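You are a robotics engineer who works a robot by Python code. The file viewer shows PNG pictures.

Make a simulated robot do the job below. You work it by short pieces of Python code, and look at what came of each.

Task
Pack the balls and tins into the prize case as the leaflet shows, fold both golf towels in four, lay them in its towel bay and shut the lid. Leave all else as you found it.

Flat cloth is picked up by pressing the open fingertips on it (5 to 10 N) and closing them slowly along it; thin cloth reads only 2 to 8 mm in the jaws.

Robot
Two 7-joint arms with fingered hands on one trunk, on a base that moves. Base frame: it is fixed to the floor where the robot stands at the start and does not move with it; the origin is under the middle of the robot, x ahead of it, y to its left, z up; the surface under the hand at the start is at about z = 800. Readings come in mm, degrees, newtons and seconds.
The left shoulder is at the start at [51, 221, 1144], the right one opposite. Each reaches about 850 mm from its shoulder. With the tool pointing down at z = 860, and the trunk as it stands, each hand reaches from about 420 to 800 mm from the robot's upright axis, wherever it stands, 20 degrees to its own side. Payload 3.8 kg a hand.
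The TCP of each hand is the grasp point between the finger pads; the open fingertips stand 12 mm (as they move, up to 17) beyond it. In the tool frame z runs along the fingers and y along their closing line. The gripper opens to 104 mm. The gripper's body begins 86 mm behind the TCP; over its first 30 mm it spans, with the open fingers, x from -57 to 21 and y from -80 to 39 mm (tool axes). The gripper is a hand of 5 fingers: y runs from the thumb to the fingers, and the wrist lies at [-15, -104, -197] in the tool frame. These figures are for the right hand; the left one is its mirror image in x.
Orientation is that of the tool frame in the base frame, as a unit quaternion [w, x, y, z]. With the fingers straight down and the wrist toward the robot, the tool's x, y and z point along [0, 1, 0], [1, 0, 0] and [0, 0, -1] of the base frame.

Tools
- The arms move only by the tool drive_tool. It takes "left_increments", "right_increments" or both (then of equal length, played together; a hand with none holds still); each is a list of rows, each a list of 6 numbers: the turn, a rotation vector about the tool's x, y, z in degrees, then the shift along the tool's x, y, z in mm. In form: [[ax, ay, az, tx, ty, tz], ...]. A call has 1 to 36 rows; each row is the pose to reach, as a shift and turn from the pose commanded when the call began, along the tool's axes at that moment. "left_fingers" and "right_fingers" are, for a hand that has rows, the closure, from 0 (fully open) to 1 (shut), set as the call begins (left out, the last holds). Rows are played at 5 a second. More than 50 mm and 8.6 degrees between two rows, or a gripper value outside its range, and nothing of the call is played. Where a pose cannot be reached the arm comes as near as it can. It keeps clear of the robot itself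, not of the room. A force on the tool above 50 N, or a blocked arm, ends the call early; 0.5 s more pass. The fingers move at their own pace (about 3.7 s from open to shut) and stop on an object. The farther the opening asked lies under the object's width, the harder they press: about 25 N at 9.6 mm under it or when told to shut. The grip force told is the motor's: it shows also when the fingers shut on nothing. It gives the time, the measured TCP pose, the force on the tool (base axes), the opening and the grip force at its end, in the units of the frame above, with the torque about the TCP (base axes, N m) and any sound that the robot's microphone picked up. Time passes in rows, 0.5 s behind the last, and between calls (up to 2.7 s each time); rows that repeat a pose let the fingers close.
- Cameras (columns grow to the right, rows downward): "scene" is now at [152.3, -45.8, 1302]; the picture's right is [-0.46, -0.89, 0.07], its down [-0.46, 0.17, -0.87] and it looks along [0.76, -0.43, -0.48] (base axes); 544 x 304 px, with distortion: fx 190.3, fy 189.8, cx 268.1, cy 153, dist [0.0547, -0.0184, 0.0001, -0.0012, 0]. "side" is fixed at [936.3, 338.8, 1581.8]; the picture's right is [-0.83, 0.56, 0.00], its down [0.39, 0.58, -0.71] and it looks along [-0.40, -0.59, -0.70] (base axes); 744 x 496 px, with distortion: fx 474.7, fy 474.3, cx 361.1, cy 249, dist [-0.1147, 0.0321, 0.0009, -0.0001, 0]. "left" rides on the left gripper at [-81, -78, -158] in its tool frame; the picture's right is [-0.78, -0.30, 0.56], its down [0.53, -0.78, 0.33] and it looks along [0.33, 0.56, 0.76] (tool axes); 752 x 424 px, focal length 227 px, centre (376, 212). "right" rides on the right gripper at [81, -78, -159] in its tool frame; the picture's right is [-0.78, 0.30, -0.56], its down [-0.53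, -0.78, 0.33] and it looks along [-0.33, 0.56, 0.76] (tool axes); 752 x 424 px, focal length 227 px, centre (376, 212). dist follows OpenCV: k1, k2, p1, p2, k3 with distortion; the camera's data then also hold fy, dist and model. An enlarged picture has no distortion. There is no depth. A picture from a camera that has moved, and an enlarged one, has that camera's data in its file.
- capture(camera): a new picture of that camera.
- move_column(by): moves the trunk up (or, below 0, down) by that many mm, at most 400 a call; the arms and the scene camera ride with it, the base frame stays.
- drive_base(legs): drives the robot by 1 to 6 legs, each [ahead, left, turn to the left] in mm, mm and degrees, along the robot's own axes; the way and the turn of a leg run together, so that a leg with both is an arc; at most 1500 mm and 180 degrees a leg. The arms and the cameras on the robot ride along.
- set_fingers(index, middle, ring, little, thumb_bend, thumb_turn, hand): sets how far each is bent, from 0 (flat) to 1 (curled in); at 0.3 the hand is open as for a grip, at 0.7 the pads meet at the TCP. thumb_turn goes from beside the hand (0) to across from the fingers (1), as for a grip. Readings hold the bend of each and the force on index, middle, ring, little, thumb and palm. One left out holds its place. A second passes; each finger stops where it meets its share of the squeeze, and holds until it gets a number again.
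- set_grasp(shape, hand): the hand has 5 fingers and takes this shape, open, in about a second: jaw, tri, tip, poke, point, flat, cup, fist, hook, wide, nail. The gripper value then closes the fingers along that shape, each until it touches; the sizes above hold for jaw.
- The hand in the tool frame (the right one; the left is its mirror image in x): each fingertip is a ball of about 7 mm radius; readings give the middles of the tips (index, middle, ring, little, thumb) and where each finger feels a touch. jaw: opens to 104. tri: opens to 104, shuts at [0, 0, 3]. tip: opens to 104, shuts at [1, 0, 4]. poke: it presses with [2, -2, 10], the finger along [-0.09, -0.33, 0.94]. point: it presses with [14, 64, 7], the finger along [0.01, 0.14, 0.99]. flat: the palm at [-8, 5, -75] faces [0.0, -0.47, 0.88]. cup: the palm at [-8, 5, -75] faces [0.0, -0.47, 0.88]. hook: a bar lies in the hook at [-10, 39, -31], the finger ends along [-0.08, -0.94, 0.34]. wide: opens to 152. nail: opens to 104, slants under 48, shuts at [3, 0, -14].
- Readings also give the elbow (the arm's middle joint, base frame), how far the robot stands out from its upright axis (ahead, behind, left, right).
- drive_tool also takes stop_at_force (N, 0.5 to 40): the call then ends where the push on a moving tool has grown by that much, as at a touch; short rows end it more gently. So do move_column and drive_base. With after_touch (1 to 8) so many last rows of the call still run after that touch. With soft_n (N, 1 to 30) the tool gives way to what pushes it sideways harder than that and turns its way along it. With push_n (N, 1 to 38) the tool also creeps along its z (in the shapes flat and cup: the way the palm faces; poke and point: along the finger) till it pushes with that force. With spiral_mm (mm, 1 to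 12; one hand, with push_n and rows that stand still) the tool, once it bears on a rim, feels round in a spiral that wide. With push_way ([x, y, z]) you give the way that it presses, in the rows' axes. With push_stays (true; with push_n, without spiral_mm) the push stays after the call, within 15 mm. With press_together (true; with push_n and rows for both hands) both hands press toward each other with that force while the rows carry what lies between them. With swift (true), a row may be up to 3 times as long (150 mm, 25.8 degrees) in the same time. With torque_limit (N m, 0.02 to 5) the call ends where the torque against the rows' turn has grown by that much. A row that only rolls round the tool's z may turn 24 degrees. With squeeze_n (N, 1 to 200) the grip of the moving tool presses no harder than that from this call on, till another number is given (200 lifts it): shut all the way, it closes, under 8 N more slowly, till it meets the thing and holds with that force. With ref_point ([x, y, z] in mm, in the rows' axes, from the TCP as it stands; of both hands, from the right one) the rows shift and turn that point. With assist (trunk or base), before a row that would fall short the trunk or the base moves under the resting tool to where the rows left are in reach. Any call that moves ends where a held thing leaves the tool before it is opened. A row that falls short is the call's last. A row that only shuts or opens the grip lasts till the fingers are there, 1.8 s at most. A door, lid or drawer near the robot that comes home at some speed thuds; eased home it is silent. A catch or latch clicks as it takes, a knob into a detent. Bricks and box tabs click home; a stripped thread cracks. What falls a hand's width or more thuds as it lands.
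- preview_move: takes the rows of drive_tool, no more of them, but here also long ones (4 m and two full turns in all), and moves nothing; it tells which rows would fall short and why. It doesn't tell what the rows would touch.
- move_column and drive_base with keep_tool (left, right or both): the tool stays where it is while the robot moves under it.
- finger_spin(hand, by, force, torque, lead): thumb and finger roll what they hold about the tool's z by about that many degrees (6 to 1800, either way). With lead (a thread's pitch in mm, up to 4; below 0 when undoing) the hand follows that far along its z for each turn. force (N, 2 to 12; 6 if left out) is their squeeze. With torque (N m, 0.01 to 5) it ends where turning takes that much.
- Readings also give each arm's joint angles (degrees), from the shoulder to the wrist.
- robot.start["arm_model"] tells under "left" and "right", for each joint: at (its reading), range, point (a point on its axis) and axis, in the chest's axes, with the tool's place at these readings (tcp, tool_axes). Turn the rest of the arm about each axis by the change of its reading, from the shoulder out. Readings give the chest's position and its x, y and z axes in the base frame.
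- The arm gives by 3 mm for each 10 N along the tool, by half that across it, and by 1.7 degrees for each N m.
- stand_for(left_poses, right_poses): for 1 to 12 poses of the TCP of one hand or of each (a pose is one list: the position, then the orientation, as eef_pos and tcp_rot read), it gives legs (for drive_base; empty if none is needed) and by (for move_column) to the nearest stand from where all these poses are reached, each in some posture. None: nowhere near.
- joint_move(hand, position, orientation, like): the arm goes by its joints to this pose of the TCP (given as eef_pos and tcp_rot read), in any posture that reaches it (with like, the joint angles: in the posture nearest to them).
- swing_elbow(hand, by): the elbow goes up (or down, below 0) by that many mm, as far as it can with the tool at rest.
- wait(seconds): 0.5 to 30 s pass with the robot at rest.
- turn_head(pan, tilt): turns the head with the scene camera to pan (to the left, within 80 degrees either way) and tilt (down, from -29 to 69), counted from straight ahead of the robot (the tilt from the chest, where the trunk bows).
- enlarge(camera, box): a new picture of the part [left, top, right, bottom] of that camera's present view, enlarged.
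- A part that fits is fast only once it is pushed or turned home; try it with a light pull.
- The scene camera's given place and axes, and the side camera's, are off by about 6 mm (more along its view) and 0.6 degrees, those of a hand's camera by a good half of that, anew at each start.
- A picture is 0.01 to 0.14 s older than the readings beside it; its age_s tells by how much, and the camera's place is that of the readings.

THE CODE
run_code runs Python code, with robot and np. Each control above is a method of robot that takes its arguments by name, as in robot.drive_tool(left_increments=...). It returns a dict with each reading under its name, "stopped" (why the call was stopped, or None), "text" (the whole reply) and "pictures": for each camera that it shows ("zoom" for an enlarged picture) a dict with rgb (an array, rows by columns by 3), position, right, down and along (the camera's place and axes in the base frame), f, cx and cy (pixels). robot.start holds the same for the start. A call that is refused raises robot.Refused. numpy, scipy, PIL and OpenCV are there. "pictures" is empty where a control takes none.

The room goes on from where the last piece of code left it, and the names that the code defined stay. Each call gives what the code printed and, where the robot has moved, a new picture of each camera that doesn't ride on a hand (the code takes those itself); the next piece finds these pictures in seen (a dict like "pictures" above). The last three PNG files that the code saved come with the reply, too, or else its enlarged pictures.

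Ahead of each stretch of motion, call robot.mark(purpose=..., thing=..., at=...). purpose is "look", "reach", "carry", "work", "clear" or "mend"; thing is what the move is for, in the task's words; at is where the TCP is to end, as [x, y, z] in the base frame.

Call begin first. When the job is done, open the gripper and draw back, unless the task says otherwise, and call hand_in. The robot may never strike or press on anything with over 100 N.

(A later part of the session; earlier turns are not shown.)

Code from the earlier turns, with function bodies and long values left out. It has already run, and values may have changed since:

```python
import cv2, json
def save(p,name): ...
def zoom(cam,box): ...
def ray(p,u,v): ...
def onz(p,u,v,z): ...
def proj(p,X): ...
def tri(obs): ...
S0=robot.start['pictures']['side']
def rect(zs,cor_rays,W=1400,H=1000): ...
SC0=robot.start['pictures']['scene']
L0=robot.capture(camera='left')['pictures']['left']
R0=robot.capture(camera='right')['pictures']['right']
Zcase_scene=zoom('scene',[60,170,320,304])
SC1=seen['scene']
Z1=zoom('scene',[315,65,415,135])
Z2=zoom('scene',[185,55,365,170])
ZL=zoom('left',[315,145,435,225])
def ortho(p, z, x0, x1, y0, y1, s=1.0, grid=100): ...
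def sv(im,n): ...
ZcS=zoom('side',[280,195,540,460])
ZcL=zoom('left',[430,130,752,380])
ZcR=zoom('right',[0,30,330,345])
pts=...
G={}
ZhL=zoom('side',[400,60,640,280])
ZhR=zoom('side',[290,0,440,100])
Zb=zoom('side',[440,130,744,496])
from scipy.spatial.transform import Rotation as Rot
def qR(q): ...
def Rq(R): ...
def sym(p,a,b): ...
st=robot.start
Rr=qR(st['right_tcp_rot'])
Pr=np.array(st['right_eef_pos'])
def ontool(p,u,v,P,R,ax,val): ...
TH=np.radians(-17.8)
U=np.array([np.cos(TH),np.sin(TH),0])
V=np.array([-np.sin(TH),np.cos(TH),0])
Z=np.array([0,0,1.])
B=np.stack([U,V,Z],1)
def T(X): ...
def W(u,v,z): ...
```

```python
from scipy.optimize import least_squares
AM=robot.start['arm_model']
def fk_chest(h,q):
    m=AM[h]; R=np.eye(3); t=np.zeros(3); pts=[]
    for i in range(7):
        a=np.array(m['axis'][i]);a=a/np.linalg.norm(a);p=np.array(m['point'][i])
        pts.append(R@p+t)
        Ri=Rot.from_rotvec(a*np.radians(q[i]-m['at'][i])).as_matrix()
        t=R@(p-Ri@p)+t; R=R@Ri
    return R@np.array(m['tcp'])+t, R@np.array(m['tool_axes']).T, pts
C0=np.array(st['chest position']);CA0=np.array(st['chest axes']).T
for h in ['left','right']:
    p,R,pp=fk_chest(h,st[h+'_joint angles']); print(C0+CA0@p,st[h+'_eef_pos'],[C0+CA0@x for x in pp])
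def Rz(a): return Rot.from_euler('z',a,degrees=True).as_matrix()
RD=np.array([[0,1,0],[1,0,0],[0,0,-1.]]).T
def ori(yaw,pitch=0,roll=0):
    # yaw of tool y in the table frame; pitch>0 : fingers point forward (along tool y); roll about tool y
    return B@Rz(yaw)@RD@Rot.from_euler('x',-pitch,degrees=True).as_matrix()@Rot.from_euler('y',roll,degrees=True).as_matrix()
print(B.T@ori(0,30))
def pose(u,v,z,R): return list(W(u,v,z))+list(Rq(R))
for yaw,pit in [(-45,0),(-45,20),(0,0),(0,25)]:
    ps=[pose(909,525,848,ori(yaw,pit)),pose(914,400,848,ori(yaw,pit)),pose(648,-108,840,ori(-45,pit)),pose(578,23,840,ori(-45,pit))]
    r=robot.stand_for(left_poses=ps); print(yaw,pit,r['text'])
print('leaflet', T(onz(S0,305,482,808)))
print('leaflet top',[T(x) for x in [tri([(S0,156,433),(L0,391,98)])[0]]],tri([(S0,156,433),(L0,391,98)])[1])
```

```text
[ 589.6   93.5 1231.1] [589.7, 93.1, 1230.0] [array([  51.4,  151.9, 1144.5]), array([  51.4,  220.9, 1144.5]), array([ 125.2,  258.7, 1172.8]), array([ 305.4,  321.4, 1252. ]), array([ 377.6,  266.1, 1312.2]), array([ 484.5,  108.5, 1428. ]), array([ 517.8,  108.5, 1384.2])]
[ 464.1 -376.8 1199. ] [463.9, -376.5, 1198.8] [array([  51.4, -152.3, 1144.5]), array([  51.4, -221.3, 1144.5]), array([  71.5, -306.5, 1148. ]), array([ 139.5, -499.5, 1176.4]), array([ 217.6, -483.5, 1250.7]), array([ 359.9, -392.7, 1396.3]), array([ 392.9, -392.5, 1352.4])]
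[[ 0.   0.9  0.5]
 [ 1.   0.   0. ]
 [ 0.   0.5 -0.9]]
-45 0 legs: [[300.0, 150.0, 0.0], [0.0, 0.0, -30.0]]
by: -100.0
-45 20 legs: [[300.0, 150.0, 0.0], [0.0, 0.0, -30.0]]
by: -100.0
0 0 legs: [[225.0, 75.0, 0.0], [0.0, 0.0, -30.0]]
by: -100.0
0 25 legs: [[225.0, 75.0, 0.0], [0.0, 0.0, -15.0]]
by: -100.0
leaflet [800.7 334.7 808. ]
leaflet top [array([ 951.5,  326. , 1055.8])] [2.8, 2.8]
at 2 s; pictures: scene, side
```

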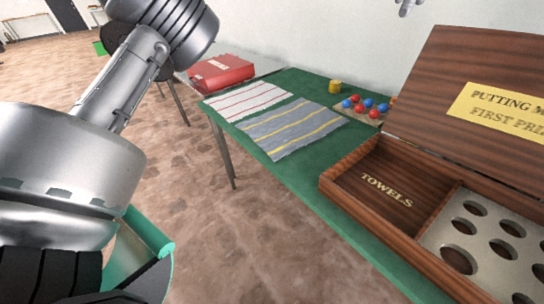

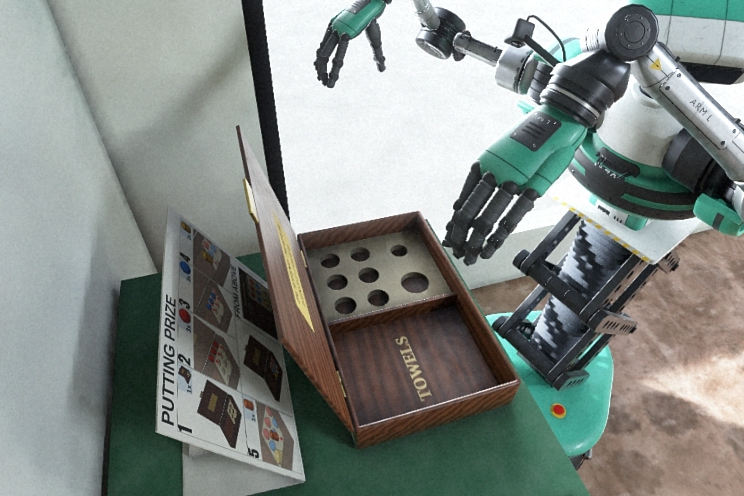

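```python
def chest_for(ub,vb,hd,dz=0):
    Rb=B@Rz(hd); return W(ub,vb,0)+Rb@np.array([13,0,1150+dz]), Rb@CA0
def ik(h,P,R,chest,q0=None,w=0.02):
    C,CA=chest; rg=np.array(AM[h]['range']); mid=rg.mean(1); half=(rg[:,1]-rg[:,0])/2
    Pc=CA.T@(P-C); Rc=CA.T@R
    if q0 is None: q0=np.array(AM[h]['at'])
    def f(q):
        p,r,_=fk_chest(h,q)
        return np.concatenate([p-Pc,200*Rot.from_matrix(r@Rc.T).as_rotvec(),3*((q-mid)/half)**3])
    s=least_squares(f,np.clip(q0,rg[:,0]+1.1,rg[:,1]-1.1),bounds=(rg[:,0]+1,rg[:,1]-1),max_nfev=60)
    e=f(s.x); pts=fk_chest(h,s.x)[2]
    return s.x,np.linalg.norm(e[:6]),np.min(np.minimum(s.x-rg[:,0],rg[:,1]-s.x)),T(C+CA@pts[3])
def orl(yaw,lean=0,ld=0,pitch=0):
    # lean: fingers point toward direction ld (table frame)
    ax=Rz(ld)@np.array([0,-1,0.])
    return B@Rot.from_rotvec(ax*np.radians(lean)).as_matrix()@B.T@ori(yaw,pitch)
print(B.T@orl(-45,20))
tg=[('r3',853,401,orl(-45,15)),('r2',851,465,orl(-45,15)),('r1',909,525,orl(-30,20)),('b3',914,400,orl(-45,20)),('b1',848,527,orl(-45,15)),
('p_br',648,-108,ori(-45,10)),('p_ml',578,23,ori(-45,10)),('big',490,4,ori(-45,0)),('small',491,-95,ori(-45,0)),('ytin',958,678,ori(15,20)),('otin',1000,400,ori(-30,25))]
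for stand in [(150,250,0,0),(150,250,-15,0),(140,250,-30,0),(150,250,-15,-100),(140,330,-30,-100)]:
    ch=chest_for(*stand); print(stand)
    for n,u,v,R in tg:
        q,e,m,el=ik('left',W(u,v,845),R,ch); print('  ',n,q,round(e,1),round(m),el)
```

```text
[[ 0.7  0.7  0.3]
 [ 0.7 -0.7  0. ]
 [ 0.2  0.2 -0.9]]
(150, 250, 0, 0)
   r3 [ 64.9  30.6 -52.7  65.8  67.1 -45.9 -28. ] 0.0 54 [ 432.   599.7 1014.5]
   r2 [ 60.7  33.8 -43.2  64.4  70.8 -49.7 -38.8] 0.0 57 [ 416.7  616.8 1006.7]
   r1 [ 63.4  28.  -36.3  47.7  67.  -40.3 -39.7] 0.0 46 [ 434.4  592.7 1012.2]
   b3 [ 72.8  19.8 -55.3  41.8  77.8 -38.3 -45.8] 0.0 40 [ 465.1  547.1 1038.1]
   b1 [ 58.6  36.  -35.7  60.5  74.9 -53.4 -49.2] 0.0 58 [ 407.3  629.  1005.8]
   p_br [ 78.1 -22.  -90.   52.5  38.4 -42.8  45.6] 20.6 1 [ 446.   334.4 1054.8]
   p_ml [ 68.2   3.1 -83.9  94.9  25.8 -63.   50.2] 0.0 26 [ 457.5  457.5 1000.2]
   big [ 75.1  -5.2 -90.9  97.2  35.7 -74.2  60.1] 0.0 18 [ 466.9  415.2 1030.6]
   small [ 73.3 -22.  -90.   74.8  35.  -68.1  56.2] 11.0 1 [ 437.7  334.4 1034.8]
   ytin [ 80.3  21.3 -58.1  11.3  53.5 -20.1   9.9] 11.7 9 [ 474.6  553.7 1072.6]
   otin [ 80.    6.4 -59.2  11.1 113.4 -23.3 -64.9] 41.2 9 [ 485.3  478.5 1066.9]
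(150, 250, -15, 0)
   r3 [ 49.2  55.5 -41.8  84.2  67.2 -43.2 -17.9] 0.0 60 [ 448.3  636.7 1021.8]
   r2 [ 43.8  60.9 -35.7  82.1  77.8 -42.5 -29.4] 0.0 62 [ 428.7  659.7 1030.4]
   r1 [ 42.7  53.8 -26.3  69.4  69.9 -37.4 -26.6] 0.0 67 [ 437.8  638.  1008.6]
   b3 [ 51.9  42.7 -33.3  68.   64.5 -43.3 -32.9] 0.0 66 [473.7 585.1 998.5]
   b1 [ 38.7  64.7 -29.7  77.9  88.6 -43.3 -41.8] 0.0 66 [ 413.3  675.3 1038.5]
   p_br [ 76.5  -6.1 -83.1  64.1  31.9 -54.2  51.1] 0.0 17 [ 501.2  322.7 1041.3]
   p_ml [ 63.9  19.9 -78.1 107.6  21.  -69.7  56.3] 0.0 36 [506.5 458.  988.8]
   big [ 79.5  10.3 -92.4 108.3  35.8 -77.5  72.1] 0.0 33 [ 531.1  400.8 1049.4]
   small [ 78.1  -8.4 -89.8  83.8  36.4 -74.4  66.4] 0.0 15 [ 497.3  311.4 1046.7]
   ytin [ 57.2  53.1 -39.7  47.5  38.  -31.3  29.8] 0.0 45 [ 468.5  623.5 1036.4]
   otin [ 69.9  22.5 -13.9  22.1  72.2 -36.6 -58.6] 0.2 20 [ 529.8  485.9 1040.2]
(140, 250, -30, 0)
   r3 [ 19.4  84.7 -27.2  93.8  80.2 -26.   -9.9] 0.0 50 [ 469.9  649.2 1109.7]
   r2 [ 49.2  93.4 -64.   90.4 109.4 -19.4 -35. ] 0.0 54 [ 456.2  661.3 1145.9]
   r1 [ -6.7  85.3  -3.9  78.1 100.7 -15.8 -25.1] 0.0 59 [ 460.2  656.4 1111.6]
   b3 [ 31.7  71.2 -28.7  79.8  78.7 -30.5 -24. ] 0.0 64 [ 489.6  617.5 1056. ]
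   b1 [ 75.6  96.8 -91.   85.  129.6 -23.3 -58.2] 0.1 34 [ 438.1  672.2 1146.1]
   p_br [ 70.6  15.3 -74.4  81.5  25.5 -62.4  55.2] 0.0 38 [ 545.7  328.5 1017.2]
   p_ml [ 59.   38.3 -72.1 119.   18.9 -73.1  62.7] 0.0 25 [545.8 454.4 995.5]
   big [ 80.3  27.9 -92.1 119.   34.7 -80.9  80.1] 0.0 25 [ 574.9  382.1 1059.7]
   small [ 81.4  10.2 -90.5  96.6  37.4 -77.9  76.1] 0.0 33 [ 549.7  294.9 1059.5]
   ytin [ 32.4  80.5 -39.7  58.3  47.4 -22.6  51.1] 0.0 56 [ 480.   638.1 1092.9]
   otin [ 44.8  47.9 -12.2  49.7  80.1 -34.9 -40.5] 0.0 48 [ 525.7  527.9 1000.7]
(150, 250, -15, -100)
   r3 [ 63.3  60.9 -47.4  88.8  72.7 -51.7 -13.3] 0.0 55 [459.6 649.2 968.5]
   r2 [ 53.9  65.  -35.6  86.8  79.3 -53.2 -24.1] 0.0 57 [436.7 668.5 964.3]
   r1 [ 51.6  59.7 -28.1  75.6  70.  -47.2 -19.5] 0.0 68 [445.2 653.5 946.3]
   b3 [ 64.7  50.1 -42.5  73.8  69.3 -49.9 -24.5] 0.0 65 [487.1 607.4 950.6]
   b1 [ 43.9  66.1 -21.6  82.7  84.1 -56.7 -34.9] 0.0 58 [419.6 678.5 956.3]
   p_br [ 90.3  -4.4 -84.   69.3  45.2 -60.3  51.6] 0.0 19 [ 521.2  326.2 1007.3]
   p_ml [ 89.   21.4 -85.6 112.   40.5 -71.6  65.5] 0.0 32 [ 548.   454.4 1001.2]
   big [102.6   9.9 -93.6 111.4  56.9 -75.4  77.4] 0.0 33 [ 545.3  394.9 1065. ]
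   small [ 99.2  -8.3 -91.1  87.   56.4 -74.5  70.6] 0.0 15 [ 514.2  307.3 1048.6]
   ytin [ 66.4  60.2 -44.6  56.5  43.8 -42.3  29.1] 0.0 54 [465.4 646.  976.1]
   otin [ 71.4  31.9 -28.7  41.2  70.2 -42.7 -33.9] 0.0 39 [526.  525.7 952.3]
(140, 330, -30, -100)
   r3 [ 49.4  78.2 -39.3  99.7  68.8 -46.7   3.1] 0.0 44 [ 496.3  705.3 1000.8]
   r2 [ 33.7  90.2 -29.7  99.4  83.7 -37.4  -6.3] 0.0 45 [ 467.1  733.9 1043.4]
   r1 [ 25.9  89.  -23.6  90.5  73.5 -30.2   6.8] 0.0 53 [ 468.6  732.6 1036.5]
   b3 [ 53.8  68.6 -39.   86.5  65.9 -45.2  -6.8] 0.0 57 [519.  672.6 974.1]
   b1 [ 63.7  97.5 -63.1  97.1  99.  -33.7 -21.6] 0.0 47 [ 440.4  750.3 1062.3]
   p_br [ 89.8   0.5 -81.1  61.6  42.4 -61.9  53.3] 0.0 23 [ 533.5  327.4 1006.2]
   p_ml [ 90.2  26.  -85.7 107.6  39.4 -74.9  71.2] 0.0 36 [ 583.   446.7 1007.9]
   big [102.6  13.7 -94.2 104.5  56.7 -78.   80.8] 0.0 37 [ 567.4  385.5 1064.2]
   small [ 98.1  -4.5 -90.3  76.9  55.3 -75.8  70.9] 0.0 19 [ 519.9  305.7 1043.8]
   ytin [ 34.8  85.6 -30.4  76.5  43.3 -42.4  55.3] 0.0 61 [ 475.2  726.8 1022.4]
   otin [ 59.8  55.5 -36.3  62.4  69.5 -35.7  -8.3] 0.0 60 [546.1 617.3 951.3]
at 2 s; pictures: none, as the robot has not moved
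```

```python
S={'r':st}
def upd(r):
    S['r']=r; return r
def brief(r,hs=('left',)):
    print('t',r['t'],'stopped',r['stopped'],'base',r['robot x, y, heading'],'chest',r['chest position'])
    for h in hs:
        print(h,'uvz',T(r[h+'_eef_pos']),'F',T(r[h+'_ft_force']),'w',r[h+'_gripper_width'],'gf',r[h+'_gripper_force'],'ff',r[h+'_finger forces'],'q',r[h+'_joint angles'])
    known=set(st.keys())
    for k in r:
        if k not in known: print('  ',k,':',r[k])
def leg_to(ub,vb,hd):
    x,y,h=S['r']['robot x, y, heading']
    P=W(ub,vb,0); d=Rz(-h)@np.array([P[0]-x,P[1]-y,0]); dh=np.degrees(TH)+hd-h; t=np.radians(dh)
    M=np.eye(2) if abs(t)<1e-4 else np.array([[np.sin(t),-(1-np.cos(t))],[1-np.cos(t),np.sin(t)]])/t
    a=np.linalg.solve(M,d[:2]); return [float(a[0]),float(a[1]),float(dh)]
def basepose():
    x,y,h=S['r']['robot x, y, heading']; p=T([x,y,0]); return p[0],p[1],h-np.degrees(TH)
ch=chest_for(118,255,-21)
for n,u,v,R in tg:
    q,e,m,el=ik('left',W(u,v,845),R,ch); print('  ',n,q,round(e,1),round(m),el)
leg=leg_to(118,255,-21); print(leg)
robot.mark(purpose='reach',thing='balls',at=list(W(700,135,1230)))
r=upd(robot.drive_base(legs=[leg])); brief(r,('left','right')); print(basepose())
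```

```text
r3 [ 43.1  57.5 -32.1  80.4  68.8 -44.  -21.9] 0.0 64 [ 441.4  622.4 1019. ]
   r2 [ 39.4  64.6 -30.7  78.   82.1 -41.3 -32.5] 0.0 66 [ 425.7  649.5 1038.9]
   r1 [ 39.   55.2 -18.   64.4  71.9 -38.2 -31.4] 0.0 62 [ 435.8  621.2 1009.1]
   b3 [ 49.   43.9 -23.9  63.2  64.6 -44.8 -38.1] 0.0 61 [468.  565.  996.3]
   b1 [ 35.8  69.9 -28.9  73.4  95.9 -40.6 -45.4] 0.1 68 [ 413.2  667.  1055.4]
   p_br [ 76.3   0.7 -79.8  63.8  32.5 -53.5  49.2] 0.0 24 [ 491.9  320.9 1040.1]
   p_ml [ 62.7  26.4 -73.8 107.4  22.2 -68.2  55.2] 0.0 37 [496.3 458.6 991.8]
   big [ 78.9  18.  -89.8 108.7  36.2 -76.4  70.6] 0.0 35 [ 521.2  403.9 1049.7]
   small [ 79.5  -0.8 -88.4  84.6  37.7 -73.1  66.2] 0.0 22 [ 492.1  312.4 1051.4]
   ytin [ 56.5  53.6 -32.   38.8  40.8 -29.4  21.3] 0.0 37 [ 472.   598.  1039.4]
   otin [ 75.9  29.  -37.1  11.4 102.2 -32.3 -67.2] 7.4 9 [ 527.6  469.8 1066. ]
[114.12078458103343, 263.3309055397072, -38.9]
t 4.1 stopped None base [193.4, 211.8, -38.5] chest [199.7, 198.8, 1149.9]
left uvz [ 702.3  131.2 1231.1] F [-0.3  0.1 -0.1] w 103.8 gf 0.1 ff [0.0, 0.0, 0.0, 0.1, 0.0, 0.0] q [119.2, 25.4, -71.0, 74.5, 72.6, -97.2, 45.8]
right uvz [ 417.3 -262.6 1198.5] F [-0.6 -0.5 -0.1] w 103.8 gf 0.0 ff [0.0, 0.2, 0.1, 0.0, 0.1, 0.1] q [108.2, 76.5, -56.8, 103.0, 85.7, -98.0, 24.8]
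(np.float64(119.39555896514385), np.float64(260.7824773626496), np.float64(-20.7))
at 4 s; pictures: scene, side
```

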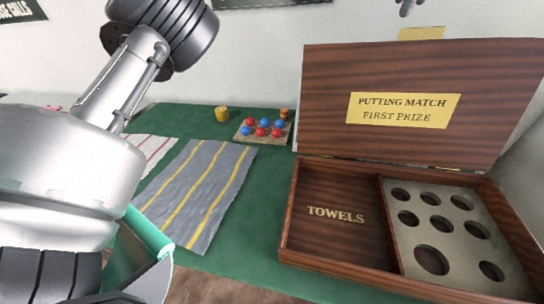

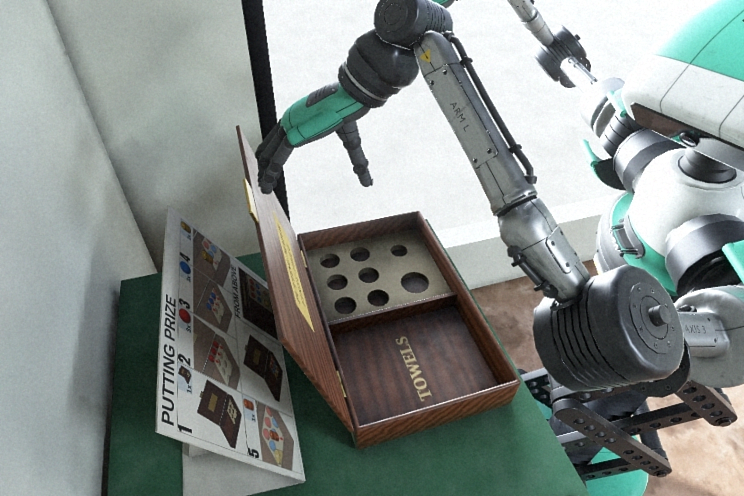

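```python
SC2=seen['scene']
Z3=zoom('scene',[205,95,305,152]); Z4=zoom('scene',[370,165,544,304]); Z5=zoom('scene',[120,120,280,265])
L1=robot.capture(camera='left')['pictures']['left']; R1=robot.capture(camera='right')['pictures']['right']
def big(p,s=2): return cv2.resize(p['rgb'],None,fx=s,fy=s,interpolation=cv2.INTER_CUBIC)
sv(big(Z3),'a.png');save(L1,'b.png');save(R1,'c.png')
```

```text
at 4 s; pictures: a.png, b.png, c.png
```

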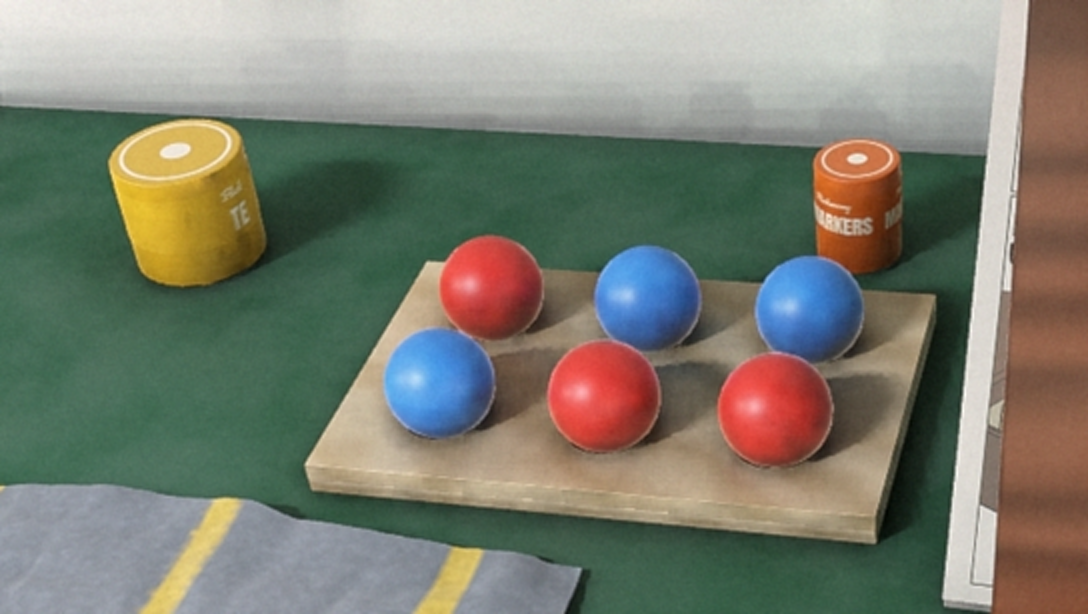

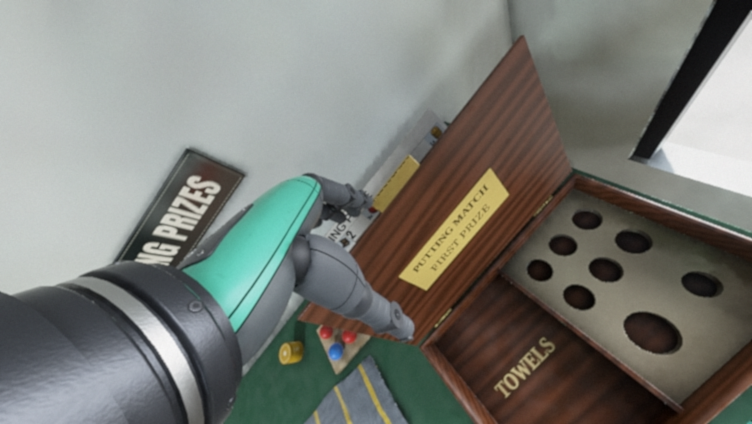

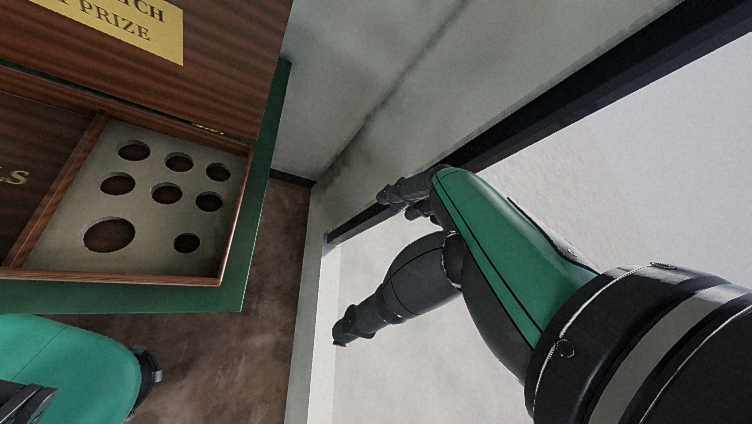

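```python
obs3={'r1':(491,287),'b2':(648,298),'b3':(810,308),'b1':(440,383),'r2':(604,396),'r3':(776,409),'ytop':(175,150),'otop':(857,159)}
o1={'b1':((195,168),(365,270)),'r1':((234,146),(361,184)),'r2':((252,191),(452,237)),'b2':((291,167),(445,148)),'r3':((315,215),(548,200)),'b3':((353,190),(535,111)),'ytop':((146,72),(163,183))}
for k in o1:
    a=obs3[k]; X,e=tri([(Z1,*o1[k][0]),(ZL,*o1[k][1]),(Z3,a[0]/2-.25,a[1]/2-.25)]); G[k]=X; print(k,T(X),e, 'diam',)
print(T(onz(Z3,857/2,159/2,T(G['ytop'])[2])))
robot.mark(purpose='reach',thing='red ball',at=list(G['r3']))
r=upd(robot.set_grasp(shape='tri',hand='left')); brief(r); print(r['left_fingertips'],r['left_bend'])
L2=robot.capture(camera='left')['pictures']['left']; save(L2,'a.png')
save(zoom('side',[235,20,435,200]),'b.png')
```

```text
b1 [849.  527.5 847.8] [1.2, 1.7, 2.8] diam
r1 [910.2 525.9 850.7] [1.8, 1.6, 3.4] diam
r2 [851.4 464.9 845.5] [2.0, 1.1, 2.9] diam
b2 [913.1 463.4 848.3] [2.4, 1.2, 3.0] diam
r3 [853.2 401.  844.3] [2.2, 1.1, 2.6] diam
b3 [913.9 400.4 847.3] [3.4, 1.9, 3.1] diam
ytop [958.  677.4 875.4] [1.8, 2.9, 4.2] diam
[983.4 394.8 875.4]
t 5.0 stopped None base [193.8, 212.1, -38.5] chest [201.8, 199.9, 1149.9]
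left uvz [ 704.1  133.1 1230.3] F [-0.1  0.2  0.1] w 102.0 gf 0.0 ff [0.0, 0.0, 0.0, 0.0, 0.0, 0.0] q [119.2, 25.4, -71.0, 74.5, 72.6, -97.2, 45.8]
[[-7.5, 57.7, 3.2], [8.8, 58.2, 3.9], [24.6, -6.6, -52.1], [37.3, -9.3, -56.0], [0.0, -59.3, 1.6]] [0.31, 0.3, 0.93, 0.92, 0.3, 0.97]
at 5 s; pictures: scene, side, a.png, b.png
```

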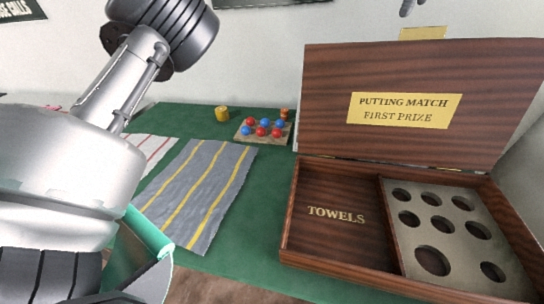

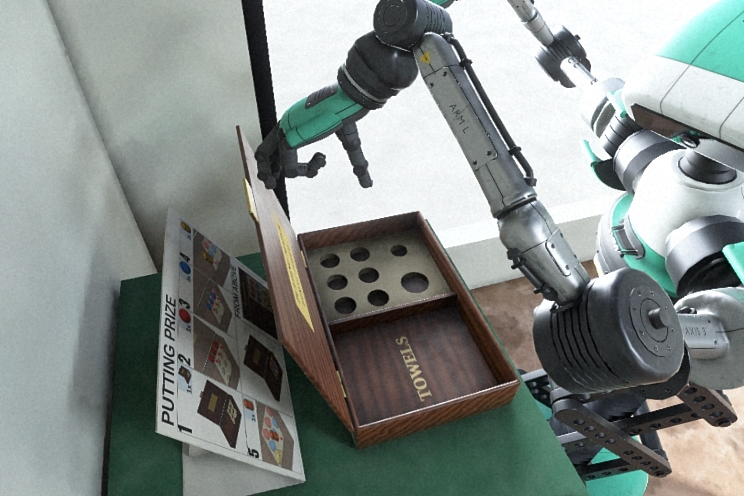

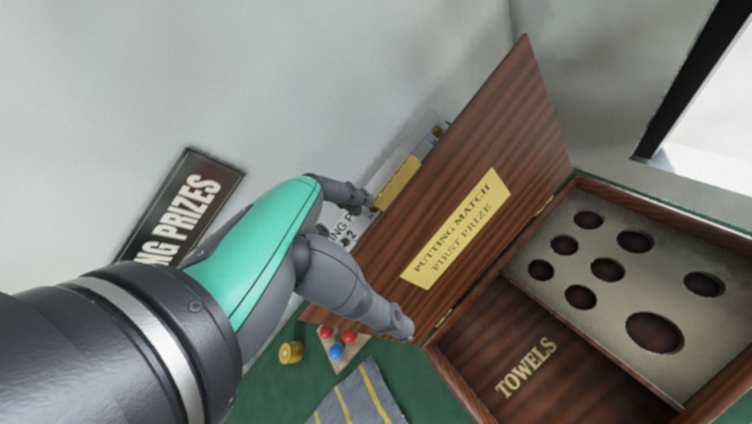

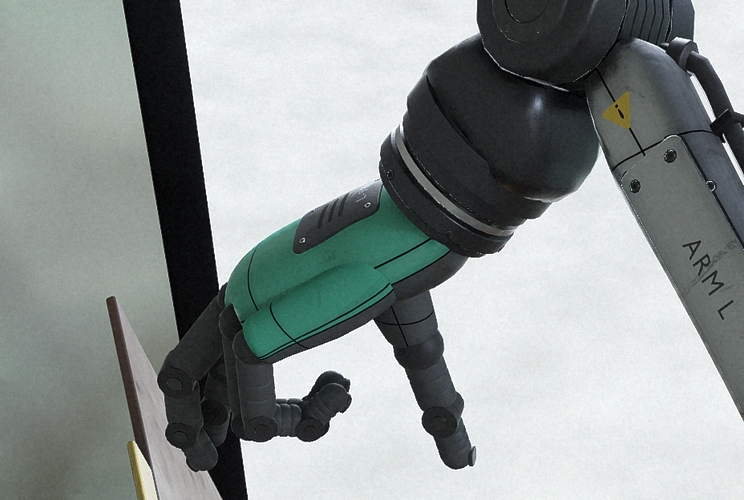

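```python
from scipy.interpolate import CubicSpline, PchipInterpolator
from scipy.spatial.transform import Slerp
CMD={}
def sync(h=None):
    for k in ([h] if h else ['left','right']):
        CMD[k]=(np.array(S['r'][k+'_eef_pos'],float),qR(S['r'][k+'_tcp_rot']))
sync()
def meas(h): return np.array(S['r'][h+'_eef_pos'],float),qR(S['r'][h+'_tcp_rot'])
def curve(h,wps,start=None):
    P0,R0=start or CMD[h]
    Ps=[P0]+[W(*w[0]) for w in wps]; Rs=[R0]
    for w in wps: Rs.append(w[1] if w[1] is not None else Rs[-1])
    d=[max(np.linalg.norm(Ps[i+1]-Ps[i]),5.5*np.degrees(Rot.from_matrix(Rs[i].T@Rs[i+1]).magnitude()),1e-3) for i in range(len(wps))]
    s=np.concatenate([[0],np.cumsum(d)])
    f=PchipInterpolator(s,np.array([T(p) for p in Ps])); sl=Slerp(s,Rot.from_matrix(Rs))
    return (lambda x:(B@f(np.clip(x,0,1)*s[-1]),sl(np.clip(x,0,1)*s[-1]).as_matrix())),s[-1]
def prof(L,vmax,v0=14,v1=8,acc=14):
    xs=np.linspace(0,L,400); v=np.minimum(vmax,np.minimum(np.sqrt(v0**2+2*acc*xs),np.sqrt(v1**2+2*acc*0.6*(L-xs))))
    t=np.concatenate([[0],np.cumsum(np.diff(xs)/(0.5*(v[1:]+v[:-1])))]); n=max(1,int(np.ceil(t[-1])))
    return np.interp(np.arange(1,n+1)*t[-1]/n,t,xs)/L
def path(h,wps,vmax=42,v0=14,v1=8,xs=None,start=None):
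    f,L=curve(h,wps,start)
    if xs is None: xs=prof(L,vmax,v0,v1)
    return [f(x) for x in xs]
def rows(h,poses):
    P0,R0=CMD[h]
    return [list(map(float,np.concatenate([np.degrees(Rot.from_matrix(R0.T@R).as_rotvec()),R0.T@(P-P0)]))) for P,R in poses]
def run(pl=None,pr=None,fl=None,fr=None,quiet=False,**kw):
    a={}
    if pl is not None and pr is not None:
        n=max(len(pl),len(pr)); pl=pl+[pl[-1]]*(n-len(pl)); pr=pr+[pr[-1]]*(n-len(pr))
    if pl is not None: a['left_increments']=rows('left',pl)
    if pr is not None: a['right_increments']=rows('right',pr)
    if fl is not None: a['left_fingers']=float(fl)
    if fr is not None: a['right_fingers']=float(fr)
    r=upd(robot.drive_tool(**a,**kw)); hs=[]
    for h,p in (('left',pl),('right',pr)):
        if p is None: continue
        hs.append(h); CMD[h]=p[-1]; e=meas(h)[0]-p[-1][0]
        if r['stopped'] or np.linalg.norm(e)>5 or 'push_n' in kw:
            sync(h); print(h,'resync, off by',T(e))
    if not quiet: brief(r,hs)
    return r
def preview(pl=None,pr=None):
    a={}
    if pl is not None: a['left_increments']=rows('left',pl)
    if pr is not None: a['right_increments']=rows('right',pr)
    print(robot.preview_move(**a)['text'])
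def hand_spheres(h,w=60,jaw=False):
    y=w/2+7.5
    s=[(15,-104,-197,60),(10,-70,-148,48),(0,-30,-115,32),(30,-30,-110,28),(-2,15,-90,22),(35,10,-85,22),(-81,-78,-158,32),
       (-12,32,-80,12),(-10,22+y*.4,-34,11),(-8,12+y*.72,-11,10),(-7.5,y,4,7.5),(9,22+y*.4,-34,11),(9,12+y*.72,-11,10),(9,y,4,7.5),
       (0,-y,3,8),(0,-y*.7-10,-18,11),(0,-y*.35-22,-49,13)]
    s+=[(28,y,0,7.5),(28,22+y*.4,-38,11),(43,y,-15,7.5),(46,20+y*.4,-48,11)] if jaw else [(27,22,-36,11),(44,18,-40,11),(25,-3,-38,10),(40,-5,-42,10)]
    s=np.array(s,float)
    if h=='right': s[:,0]*=-1
    return s
def boxd(X,c,hs,Rm=np.eye(3)):
    q=np.abs((X-np.array(c))@Rm)-np.array(hs); return np.linalg.norm(np.maximum(q,0),axis=1)+np.minimum(q.max(1),0)
def slab(u0,z0,u1,z1,v0,v1,t):
    d=np.array([u1-u0,0,z1-z0],float);L=np.linalg.norm(d);d/=L
    return ([(u0+u1)/2,(v0+v1)/2,(z0+z1)/2],[L/2,(v1-v0)/2,t/2],np.stack([d,[0,1,0],np.cross(d,[0,1,0])],1))
OB={'lid':slab(706,882,792,1160,-163,308,12),'tab':slab(792,1160,800,1188,30,115,8),'leaflet':slab(800,808,952,1056,-100,333,8),
'wallB':([697,71,843],[6,233,36]),'wallF':([426,71,843],[6,233,36]),'wallL':([562,298,843],[141,6,36]),'wallR':([562,-157,843],[141,6,36]),'table':([747,475,790],[372,681,18])}
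def clear(h,poses,w=60,jaw=False,skip=()):
    s=hand_spheres(h,w,jaw); out={}
    for i,(P,R) in enumerate(poses):
        X=(P+s[:,:3]@R.T)@B
        for k,o in OB.items():
            if k in skip: continue
            d=boxd(X,*o)-s[:,3]; j=d.argmin()
            if k not in out or d[j]<out[k][0]: out[k]=(round(float(d[j]),1),i,int(j))
    return {k:v for k,v in out.items() if v[0]<40}
Rp=orl(-45,15)
pl=path('left',[((655,300,1180),None),((700,440,1050),orl(-40,12)),((828,408,925),Rp)])
print(len(pl),clear('left',pl,80)); preview(pl)
print(clear('left',[(W(853,401,848),Rp),(W(914,400,848),orl(-45,20))]))
```

```text
16 {'leaflet': (30.2, 15, 10)}
every row is in reach
left fingertips at the last pose, as now bent (base frame): [[931.0, 80.0, 932.0], [947.0, 87.0, 934.0], [918.0, 157.0, 979.0], [926.0, 165.0, 984.0], [887.0, 187.0, 913.0]]
{'leaflet': (24.9, 0, 8), 'table': (20.1, 1, 14)}
at 5 s; pictures: scene, side
```

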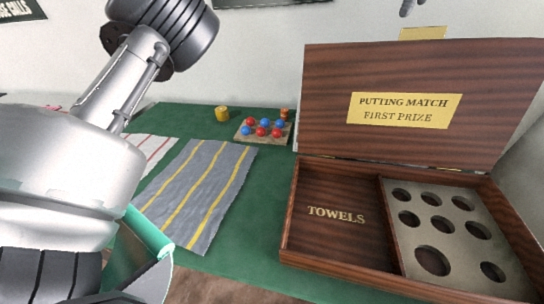

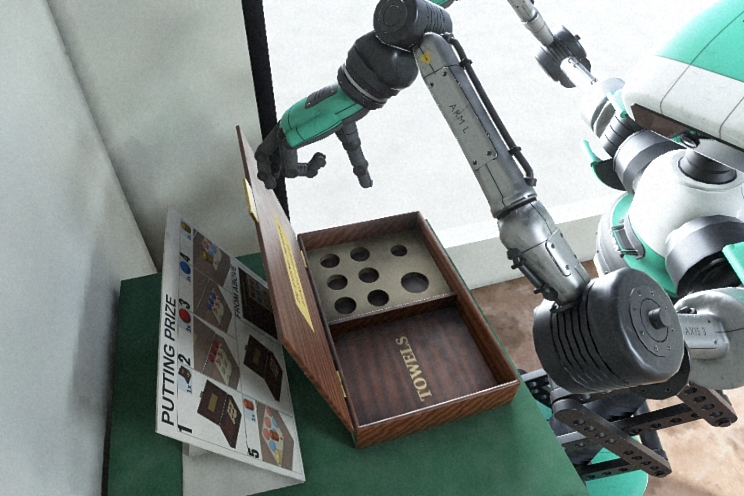

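```python
robot.mark(purpose='reach',thing='red ball',at=list(G['r3']))
r=run(pl=pl,fl=0.4); print(r['left_fingertips'])
def cap(c): return robot.capture(camera=c)['pictures'][c]
L3=cap('left'); save(L3,'a.png'); TP3=meas('left')
L3z=zoom('left',[290,140,530,380]); save(L3z,'b.png')
```

```text
t 9.0 stopped None base [193.8, 212.1, -38.5] chest [201.7, 199.9, 1149.9]
left uvz [827.9 407.7 925.1] F [-0.2  0.4  0. ] w 62.3 gf 0.1 ff [0.1, 0.0, 0.0, 0.0, 0.1, 0.0] q [86.2, 75.6, -82.9, 92.2, 83.1, -37.0, -9.3]
   left joints allow a turn about the tool's z of : [100.0, -200.0]
[[-8.9, 37.6, 3.7], [8.9, 39.3, 4.0], [25.5, -6.8, -54.4], [37.2, -7.8, -61.9], [0.2, -38.6, 2.7]]
at 9 s; pictures: scene, side, a.png, b.png
```

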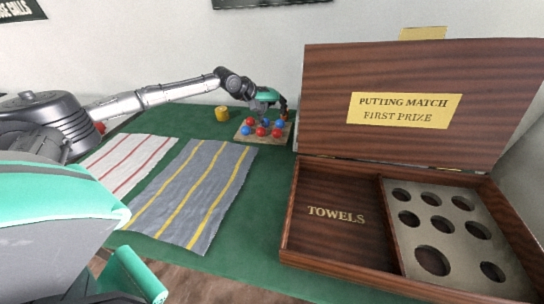

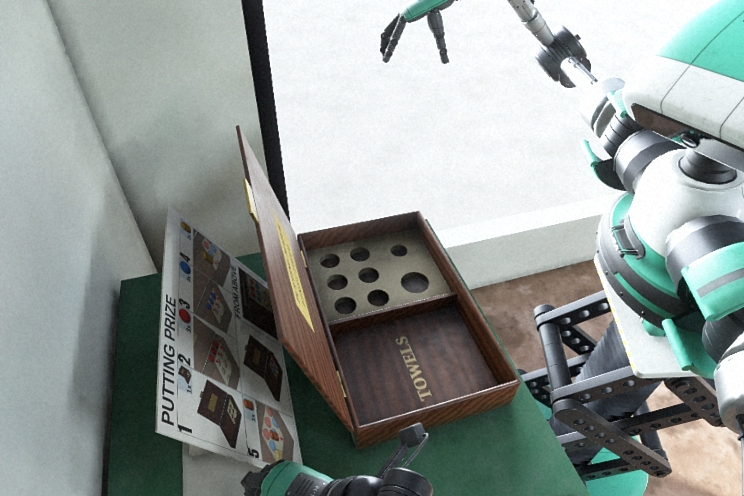

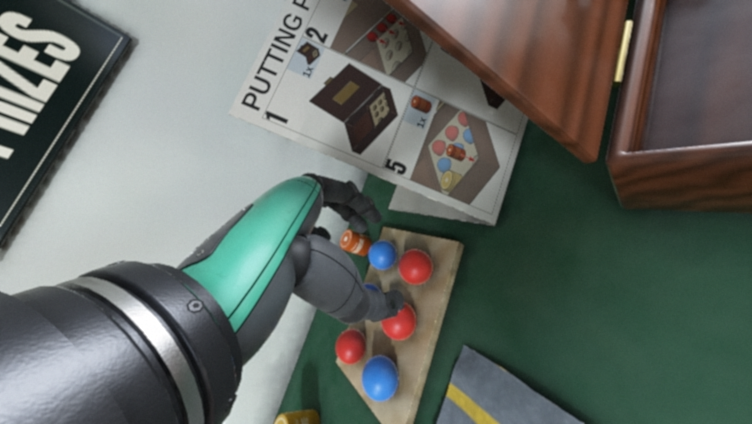

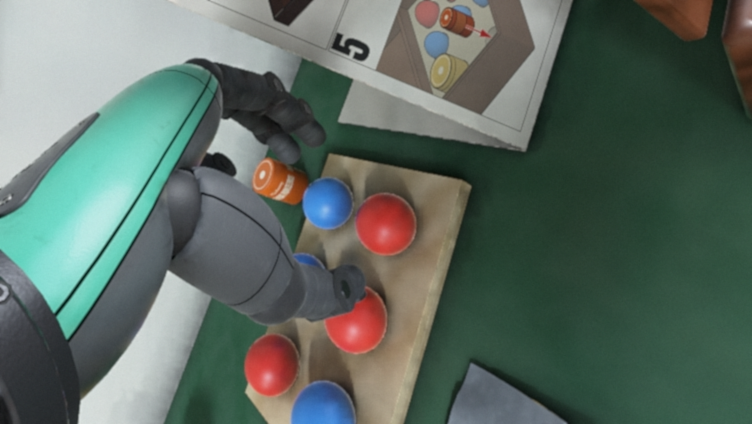

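```python
def zoom_at(cam,X,half=45):
    p=cap(cam); u,v=proj(p,X)[0]; H,Wd=p['rgb'].shape[:2]
    hw=half*Wd/H
    l=int(np.clip(u-hw,0,Wd-2*hw)); t=int(np.clip(v-half,0,H-2*half))
    return zoom(cam,[l,t,int(l+2*hw),int(t+2*half)])
def colmask(rgb,col):
    a=rgb.astype(float); r,g,b=a[...,0],a[...,1],a[...,2]
    if col=='r': return (r>1.9*g)&(r>1.7*b)&(r>45)&(b>0.72*g)
    return (b>1.6*r)&(b>1.25*g)&(b>45)
def fit_ball(p,X,col,rad=21.35,show=None):
    m=colmask(p['rgb'],col).astype('u1'); m=cv2.morphologyEx(m,cv2.MORPH_OPEN,np.ones((3,3),'u1'))
    cs,_=cv2.findContours(m,cv2.RETR_EXTERNAL,cv2.CHAIN_APPROX_NONE)
    pts=np.concatenate([c[:,0] for c in cs if len(c)>30]).astype(float)
    D=np.array(p['along'])+np.outer((pts[:,0]-p['cx'])/p['f'],p['right'])+np.outer((pts[:,1]-p['cy'])/p['f'],p['down']); D/=np.linalg.norm(D,axis=1)[:,None]
    c=X-p['position']; dist=np.linalg.norm(c); c/=dist; al=np.arcsin(rad/dist)
    k=np.arccos(np.clip(D@c,-1,1))<1.7*al; D=D[k];pts=pts[k]
    rng=np.random.default_rng(0); best=(0,None); tol=1.2/p['f']
    for _ in range(1500):
        i=rng.choice(len(D),3,replace=False)
        try: n=np.linalg.solve(D[i],np.ones(3))
        except Exception: continue
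        nn=np.linalg.norm(n)
        if nn<=1: continue
        a=np.arccos(1/nn)
        if not 0.8*al<a<1.2*al or np.arccos(np.clip(n@c/nn,-1,1))>0.7*al: continue
        inl=np.abs(np.arccos(np.clip(D@n/nn,-1,1))-a)<tol
        if inl.sum()>best[0]: best=(inl.sum(),inl)
    inl=best[1]; n=np.linalg.lstsq(D[inl],np.ones(inl.sum()),rcond=None)[0]; nn=np.linalg.norm(n); a=np.arccos(1/nn)+0.8/p['f']
    if show is not None:
        for q in pts[inl]: cv2.circle(show,(int(q[0]),int(q[1])),0,(0,255,0),1)
    return p['position']+n/nn*rad/np.sin(a), n/nn, int(inl.sum())
def mark_pts(im,p,Xs,col=(255,255,0),rad=None):
    for X in Xs:
        u,v=proj(p,X)[0]; cv2.drawMarker(im,(int(round(u)),int(round(v))),col,cv2.MARKER_CROSS,7,1)
        if rad:
            d=X-p['position']; d/=np.linalg.norm(d); a=np.cross(d,[0.3,0.2,1]);a/=np.linalg.norm(a);b=np.cross(d,a)
            t=np.linspace(0,2*np.pi,40); q=proj(p,X+rad*(np.outer(np.cos(t),a)+np.outer(np.sin(t),b)))
            cv2.polylines(im,[np.round(q*8).astype(np.int32)],True,col,1,cv2.LINE_AA,3)
def tips(h):
    P,R=meas(h); return P+np.array(S['r'][h+'_fingertips'])@R.T
ims=[];BF={}
for k in ['r3','b3','r2','r1','b1']:
    z=zoom_at('left',G[k],40); im=z['rgb'].copy()
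    X,d,n=fit_ball(z,G[k],k[0],show=im); BF[k]=(z['position'],d)
    print(k,T(X),n,'vs',T(G[k]),'at z845',T(z['position']+d*(845-z['position'][2])/d[2]))
    mark_pts(im,z,tips('left')[[0,1,4]],rad=7); ims.append(im)
sv(np.concatenate(ims[:2],0),'a.png'); sv(np.concatenate(ims[2:4],0),'b.png')
```

```text
r3 [883.3 409.2 813.4] 459 vs [853.2 401.  844.3] at z845 [855.8 408.6 845. ]
b3 [954.1 410.4 813.2] 288 vs [913.9 400.4 847.3] at z845 [916.9 409.7 845. ]
r2 [881.3 478.6 815.1] 362 vs [851.4 464.9 845.5] at z845 [855.4 469.3 845. ]
r1 [953.6 551.  812.4] 334 vs [910.2 525.9 850.7] at z845 [915.6 530.9 845. ]
b1 [877.2 545.5 819.1] 475 vs [849.  527.5 847.8] at z845 [854.8 529.7 845. ]
at 9 s; pictures: a.png, b.png
```

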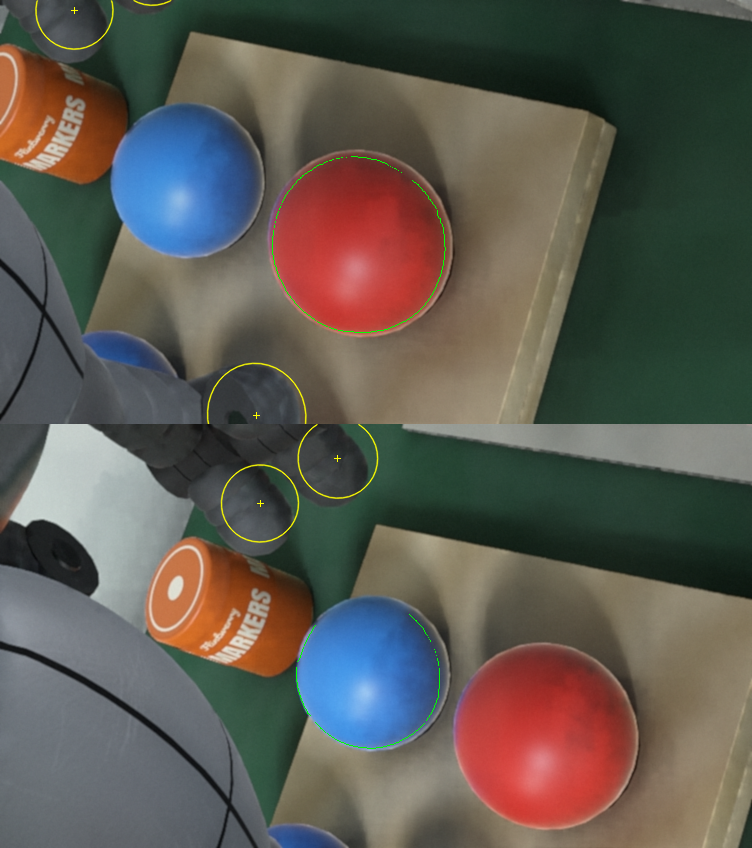

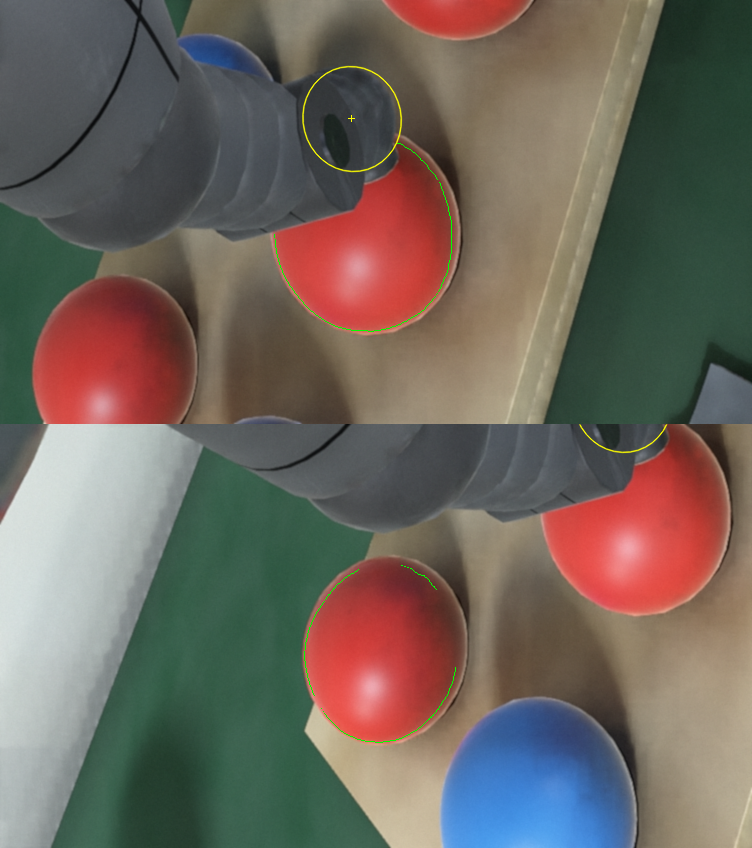

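```python
from scipy.ndimage import map_coordinates, gaussian_filter
def refine_ball(p,d,al,show=None,span=0.16):
    img=gaussian_filter(p['rgb'].astype(float),(0.8,0.8,0))
    for it in range(2):
        a=np.cross(d,[0.3,0.2,1]);a/=np.linalg.norm(a);b=np.cross(d,a); Ds=[]
        for t in np.linspace(0,2*np.pi,120,endpoint=False):
            e=a*np.cos(t)+b*np.sin(t); As=al*np.linspace(1-span,1+span,61)
            dd=np.outer(np.cos(As),d)+np.outer(np.sin(As),e); uv=proj(p,p['position']+100*dd)
            if uv.min()<1 or uv[:,0].max()>img.shape[1]-2 or uv[:,1].max()>img.shape[0]-2: continue
            c=np.stack([map_coordinates(img[...,k],[uv[:,1],uv[:,0]],order=1) for k in range(3)],1)
            g=np.linalg.norm(np.gradient(c,axis=0),axis=1); 
            pk=[i for i in range(1,60) if g[i]>=g[i-1] and g[i]>=g[i+1] and g[i]>0.6*g.max()]
            if pk: Ds.append(dd[pk[-1]])
        D=np.array(Ds); rng=np.random.default_rng(0); best=(0,None)
        for _ in range(400):
            i=rng.choice(len(D),3,replace=False); n=np.linalg.lstsq(D[i],np.ones(3),rcond=None)[0]; nn=np.linalg.norm(n)
            if nn<=1: continue
            inl=np.abs(np.arccos(np.clip(D@n/nn,-1,1))-np.arccos(1/nn))<0.015*al
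            if inl.sum()>best[0]: best=(inl.sum(),inl)
        inl=best[1]; n=np.linalg.lstsq(D[inl],np.ones(inl.sum()),rcond=None)[0]; nn=np.linalg.norm(n); d=n/nn; al=np.arccos(1/nn); span=0.08
    if show is not None:
        for q in proj(p,p['position']+100*D[inl]): cv2.circle(show,(int(round(q[0])),int(round(q[1]))),1,(0,255,0),-1)
    return d,al,int(inl.sum())
def ball_obs(cam,X,col,half=40):
    z=zoom_at(cam,X,half); Xf,d,n=fit_ball(z,X,col); al=np.arcsin(21.35/np.linalg.norm(Xf-z['position']))*1.04
    im=z['rgb'].copy(); d,al,n=refine_ball(z,d,al,im); return z,d,al,n,im
ims=[];BO={}
for k in ['r3','b3','r2','r1','b1']:
    z,d,al,n,im=ball_obs('left',G[k],k[0]); BO[k]=(z['position'],d,al); ims.append(im)
    a=obs3[k]; d3=ray(Z3,a[0]/2-.25,a[1]/2-.25); im3=Z3['rgb'].copy()
    d3,al3,n3=refine_ball(Z3,d3,21.35/np.linalg.norm(G[k]-Z3['position']),im3)
    print(k,n,T(z['position']+d*21.35/np.sin(al)),'scene',n3,T(Z3['position']+d3*21.35/np.sin(al3)),'diam scene',2*np.sin(al3)*np.linalg.norm(G[k]-Z3['position']))
sv(np.concatenate(ims[:2],0),'a.png')
Z6=zoom('scene',[215,70,315,140]); im=Z6['rgb'].copy(); mark_pts(im,Z6,tips('left')[[0,1,4]],rad=7); sv(cv2.resize(im,None,fx=2,fy=2),'b.png')
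```

```text
r3 120 [871.4 408.3 826.8] scene 72 [863.3 404.9 839.4] diam scene 42.050309838505356
b3 117 [937.3 409.  826.5] scene 76 [928.  404.7 840. ] diam scene 41.840571871369065
r2 85 [871.  474.2 826.7] scene 78 [861.7 469.6 841.1] diam scene 42.04755699933128
r1 103 [936.5 540.9 826.3] scene 57 [937.8 539.  834.9] diam scene 40.98912463968428
b1 120 [870.9 540.5 825.9] scene 75 [867.7 537.5 836.4] diam scene 41.422764877655226
at 9 s; pictures: a.png, b.png
```

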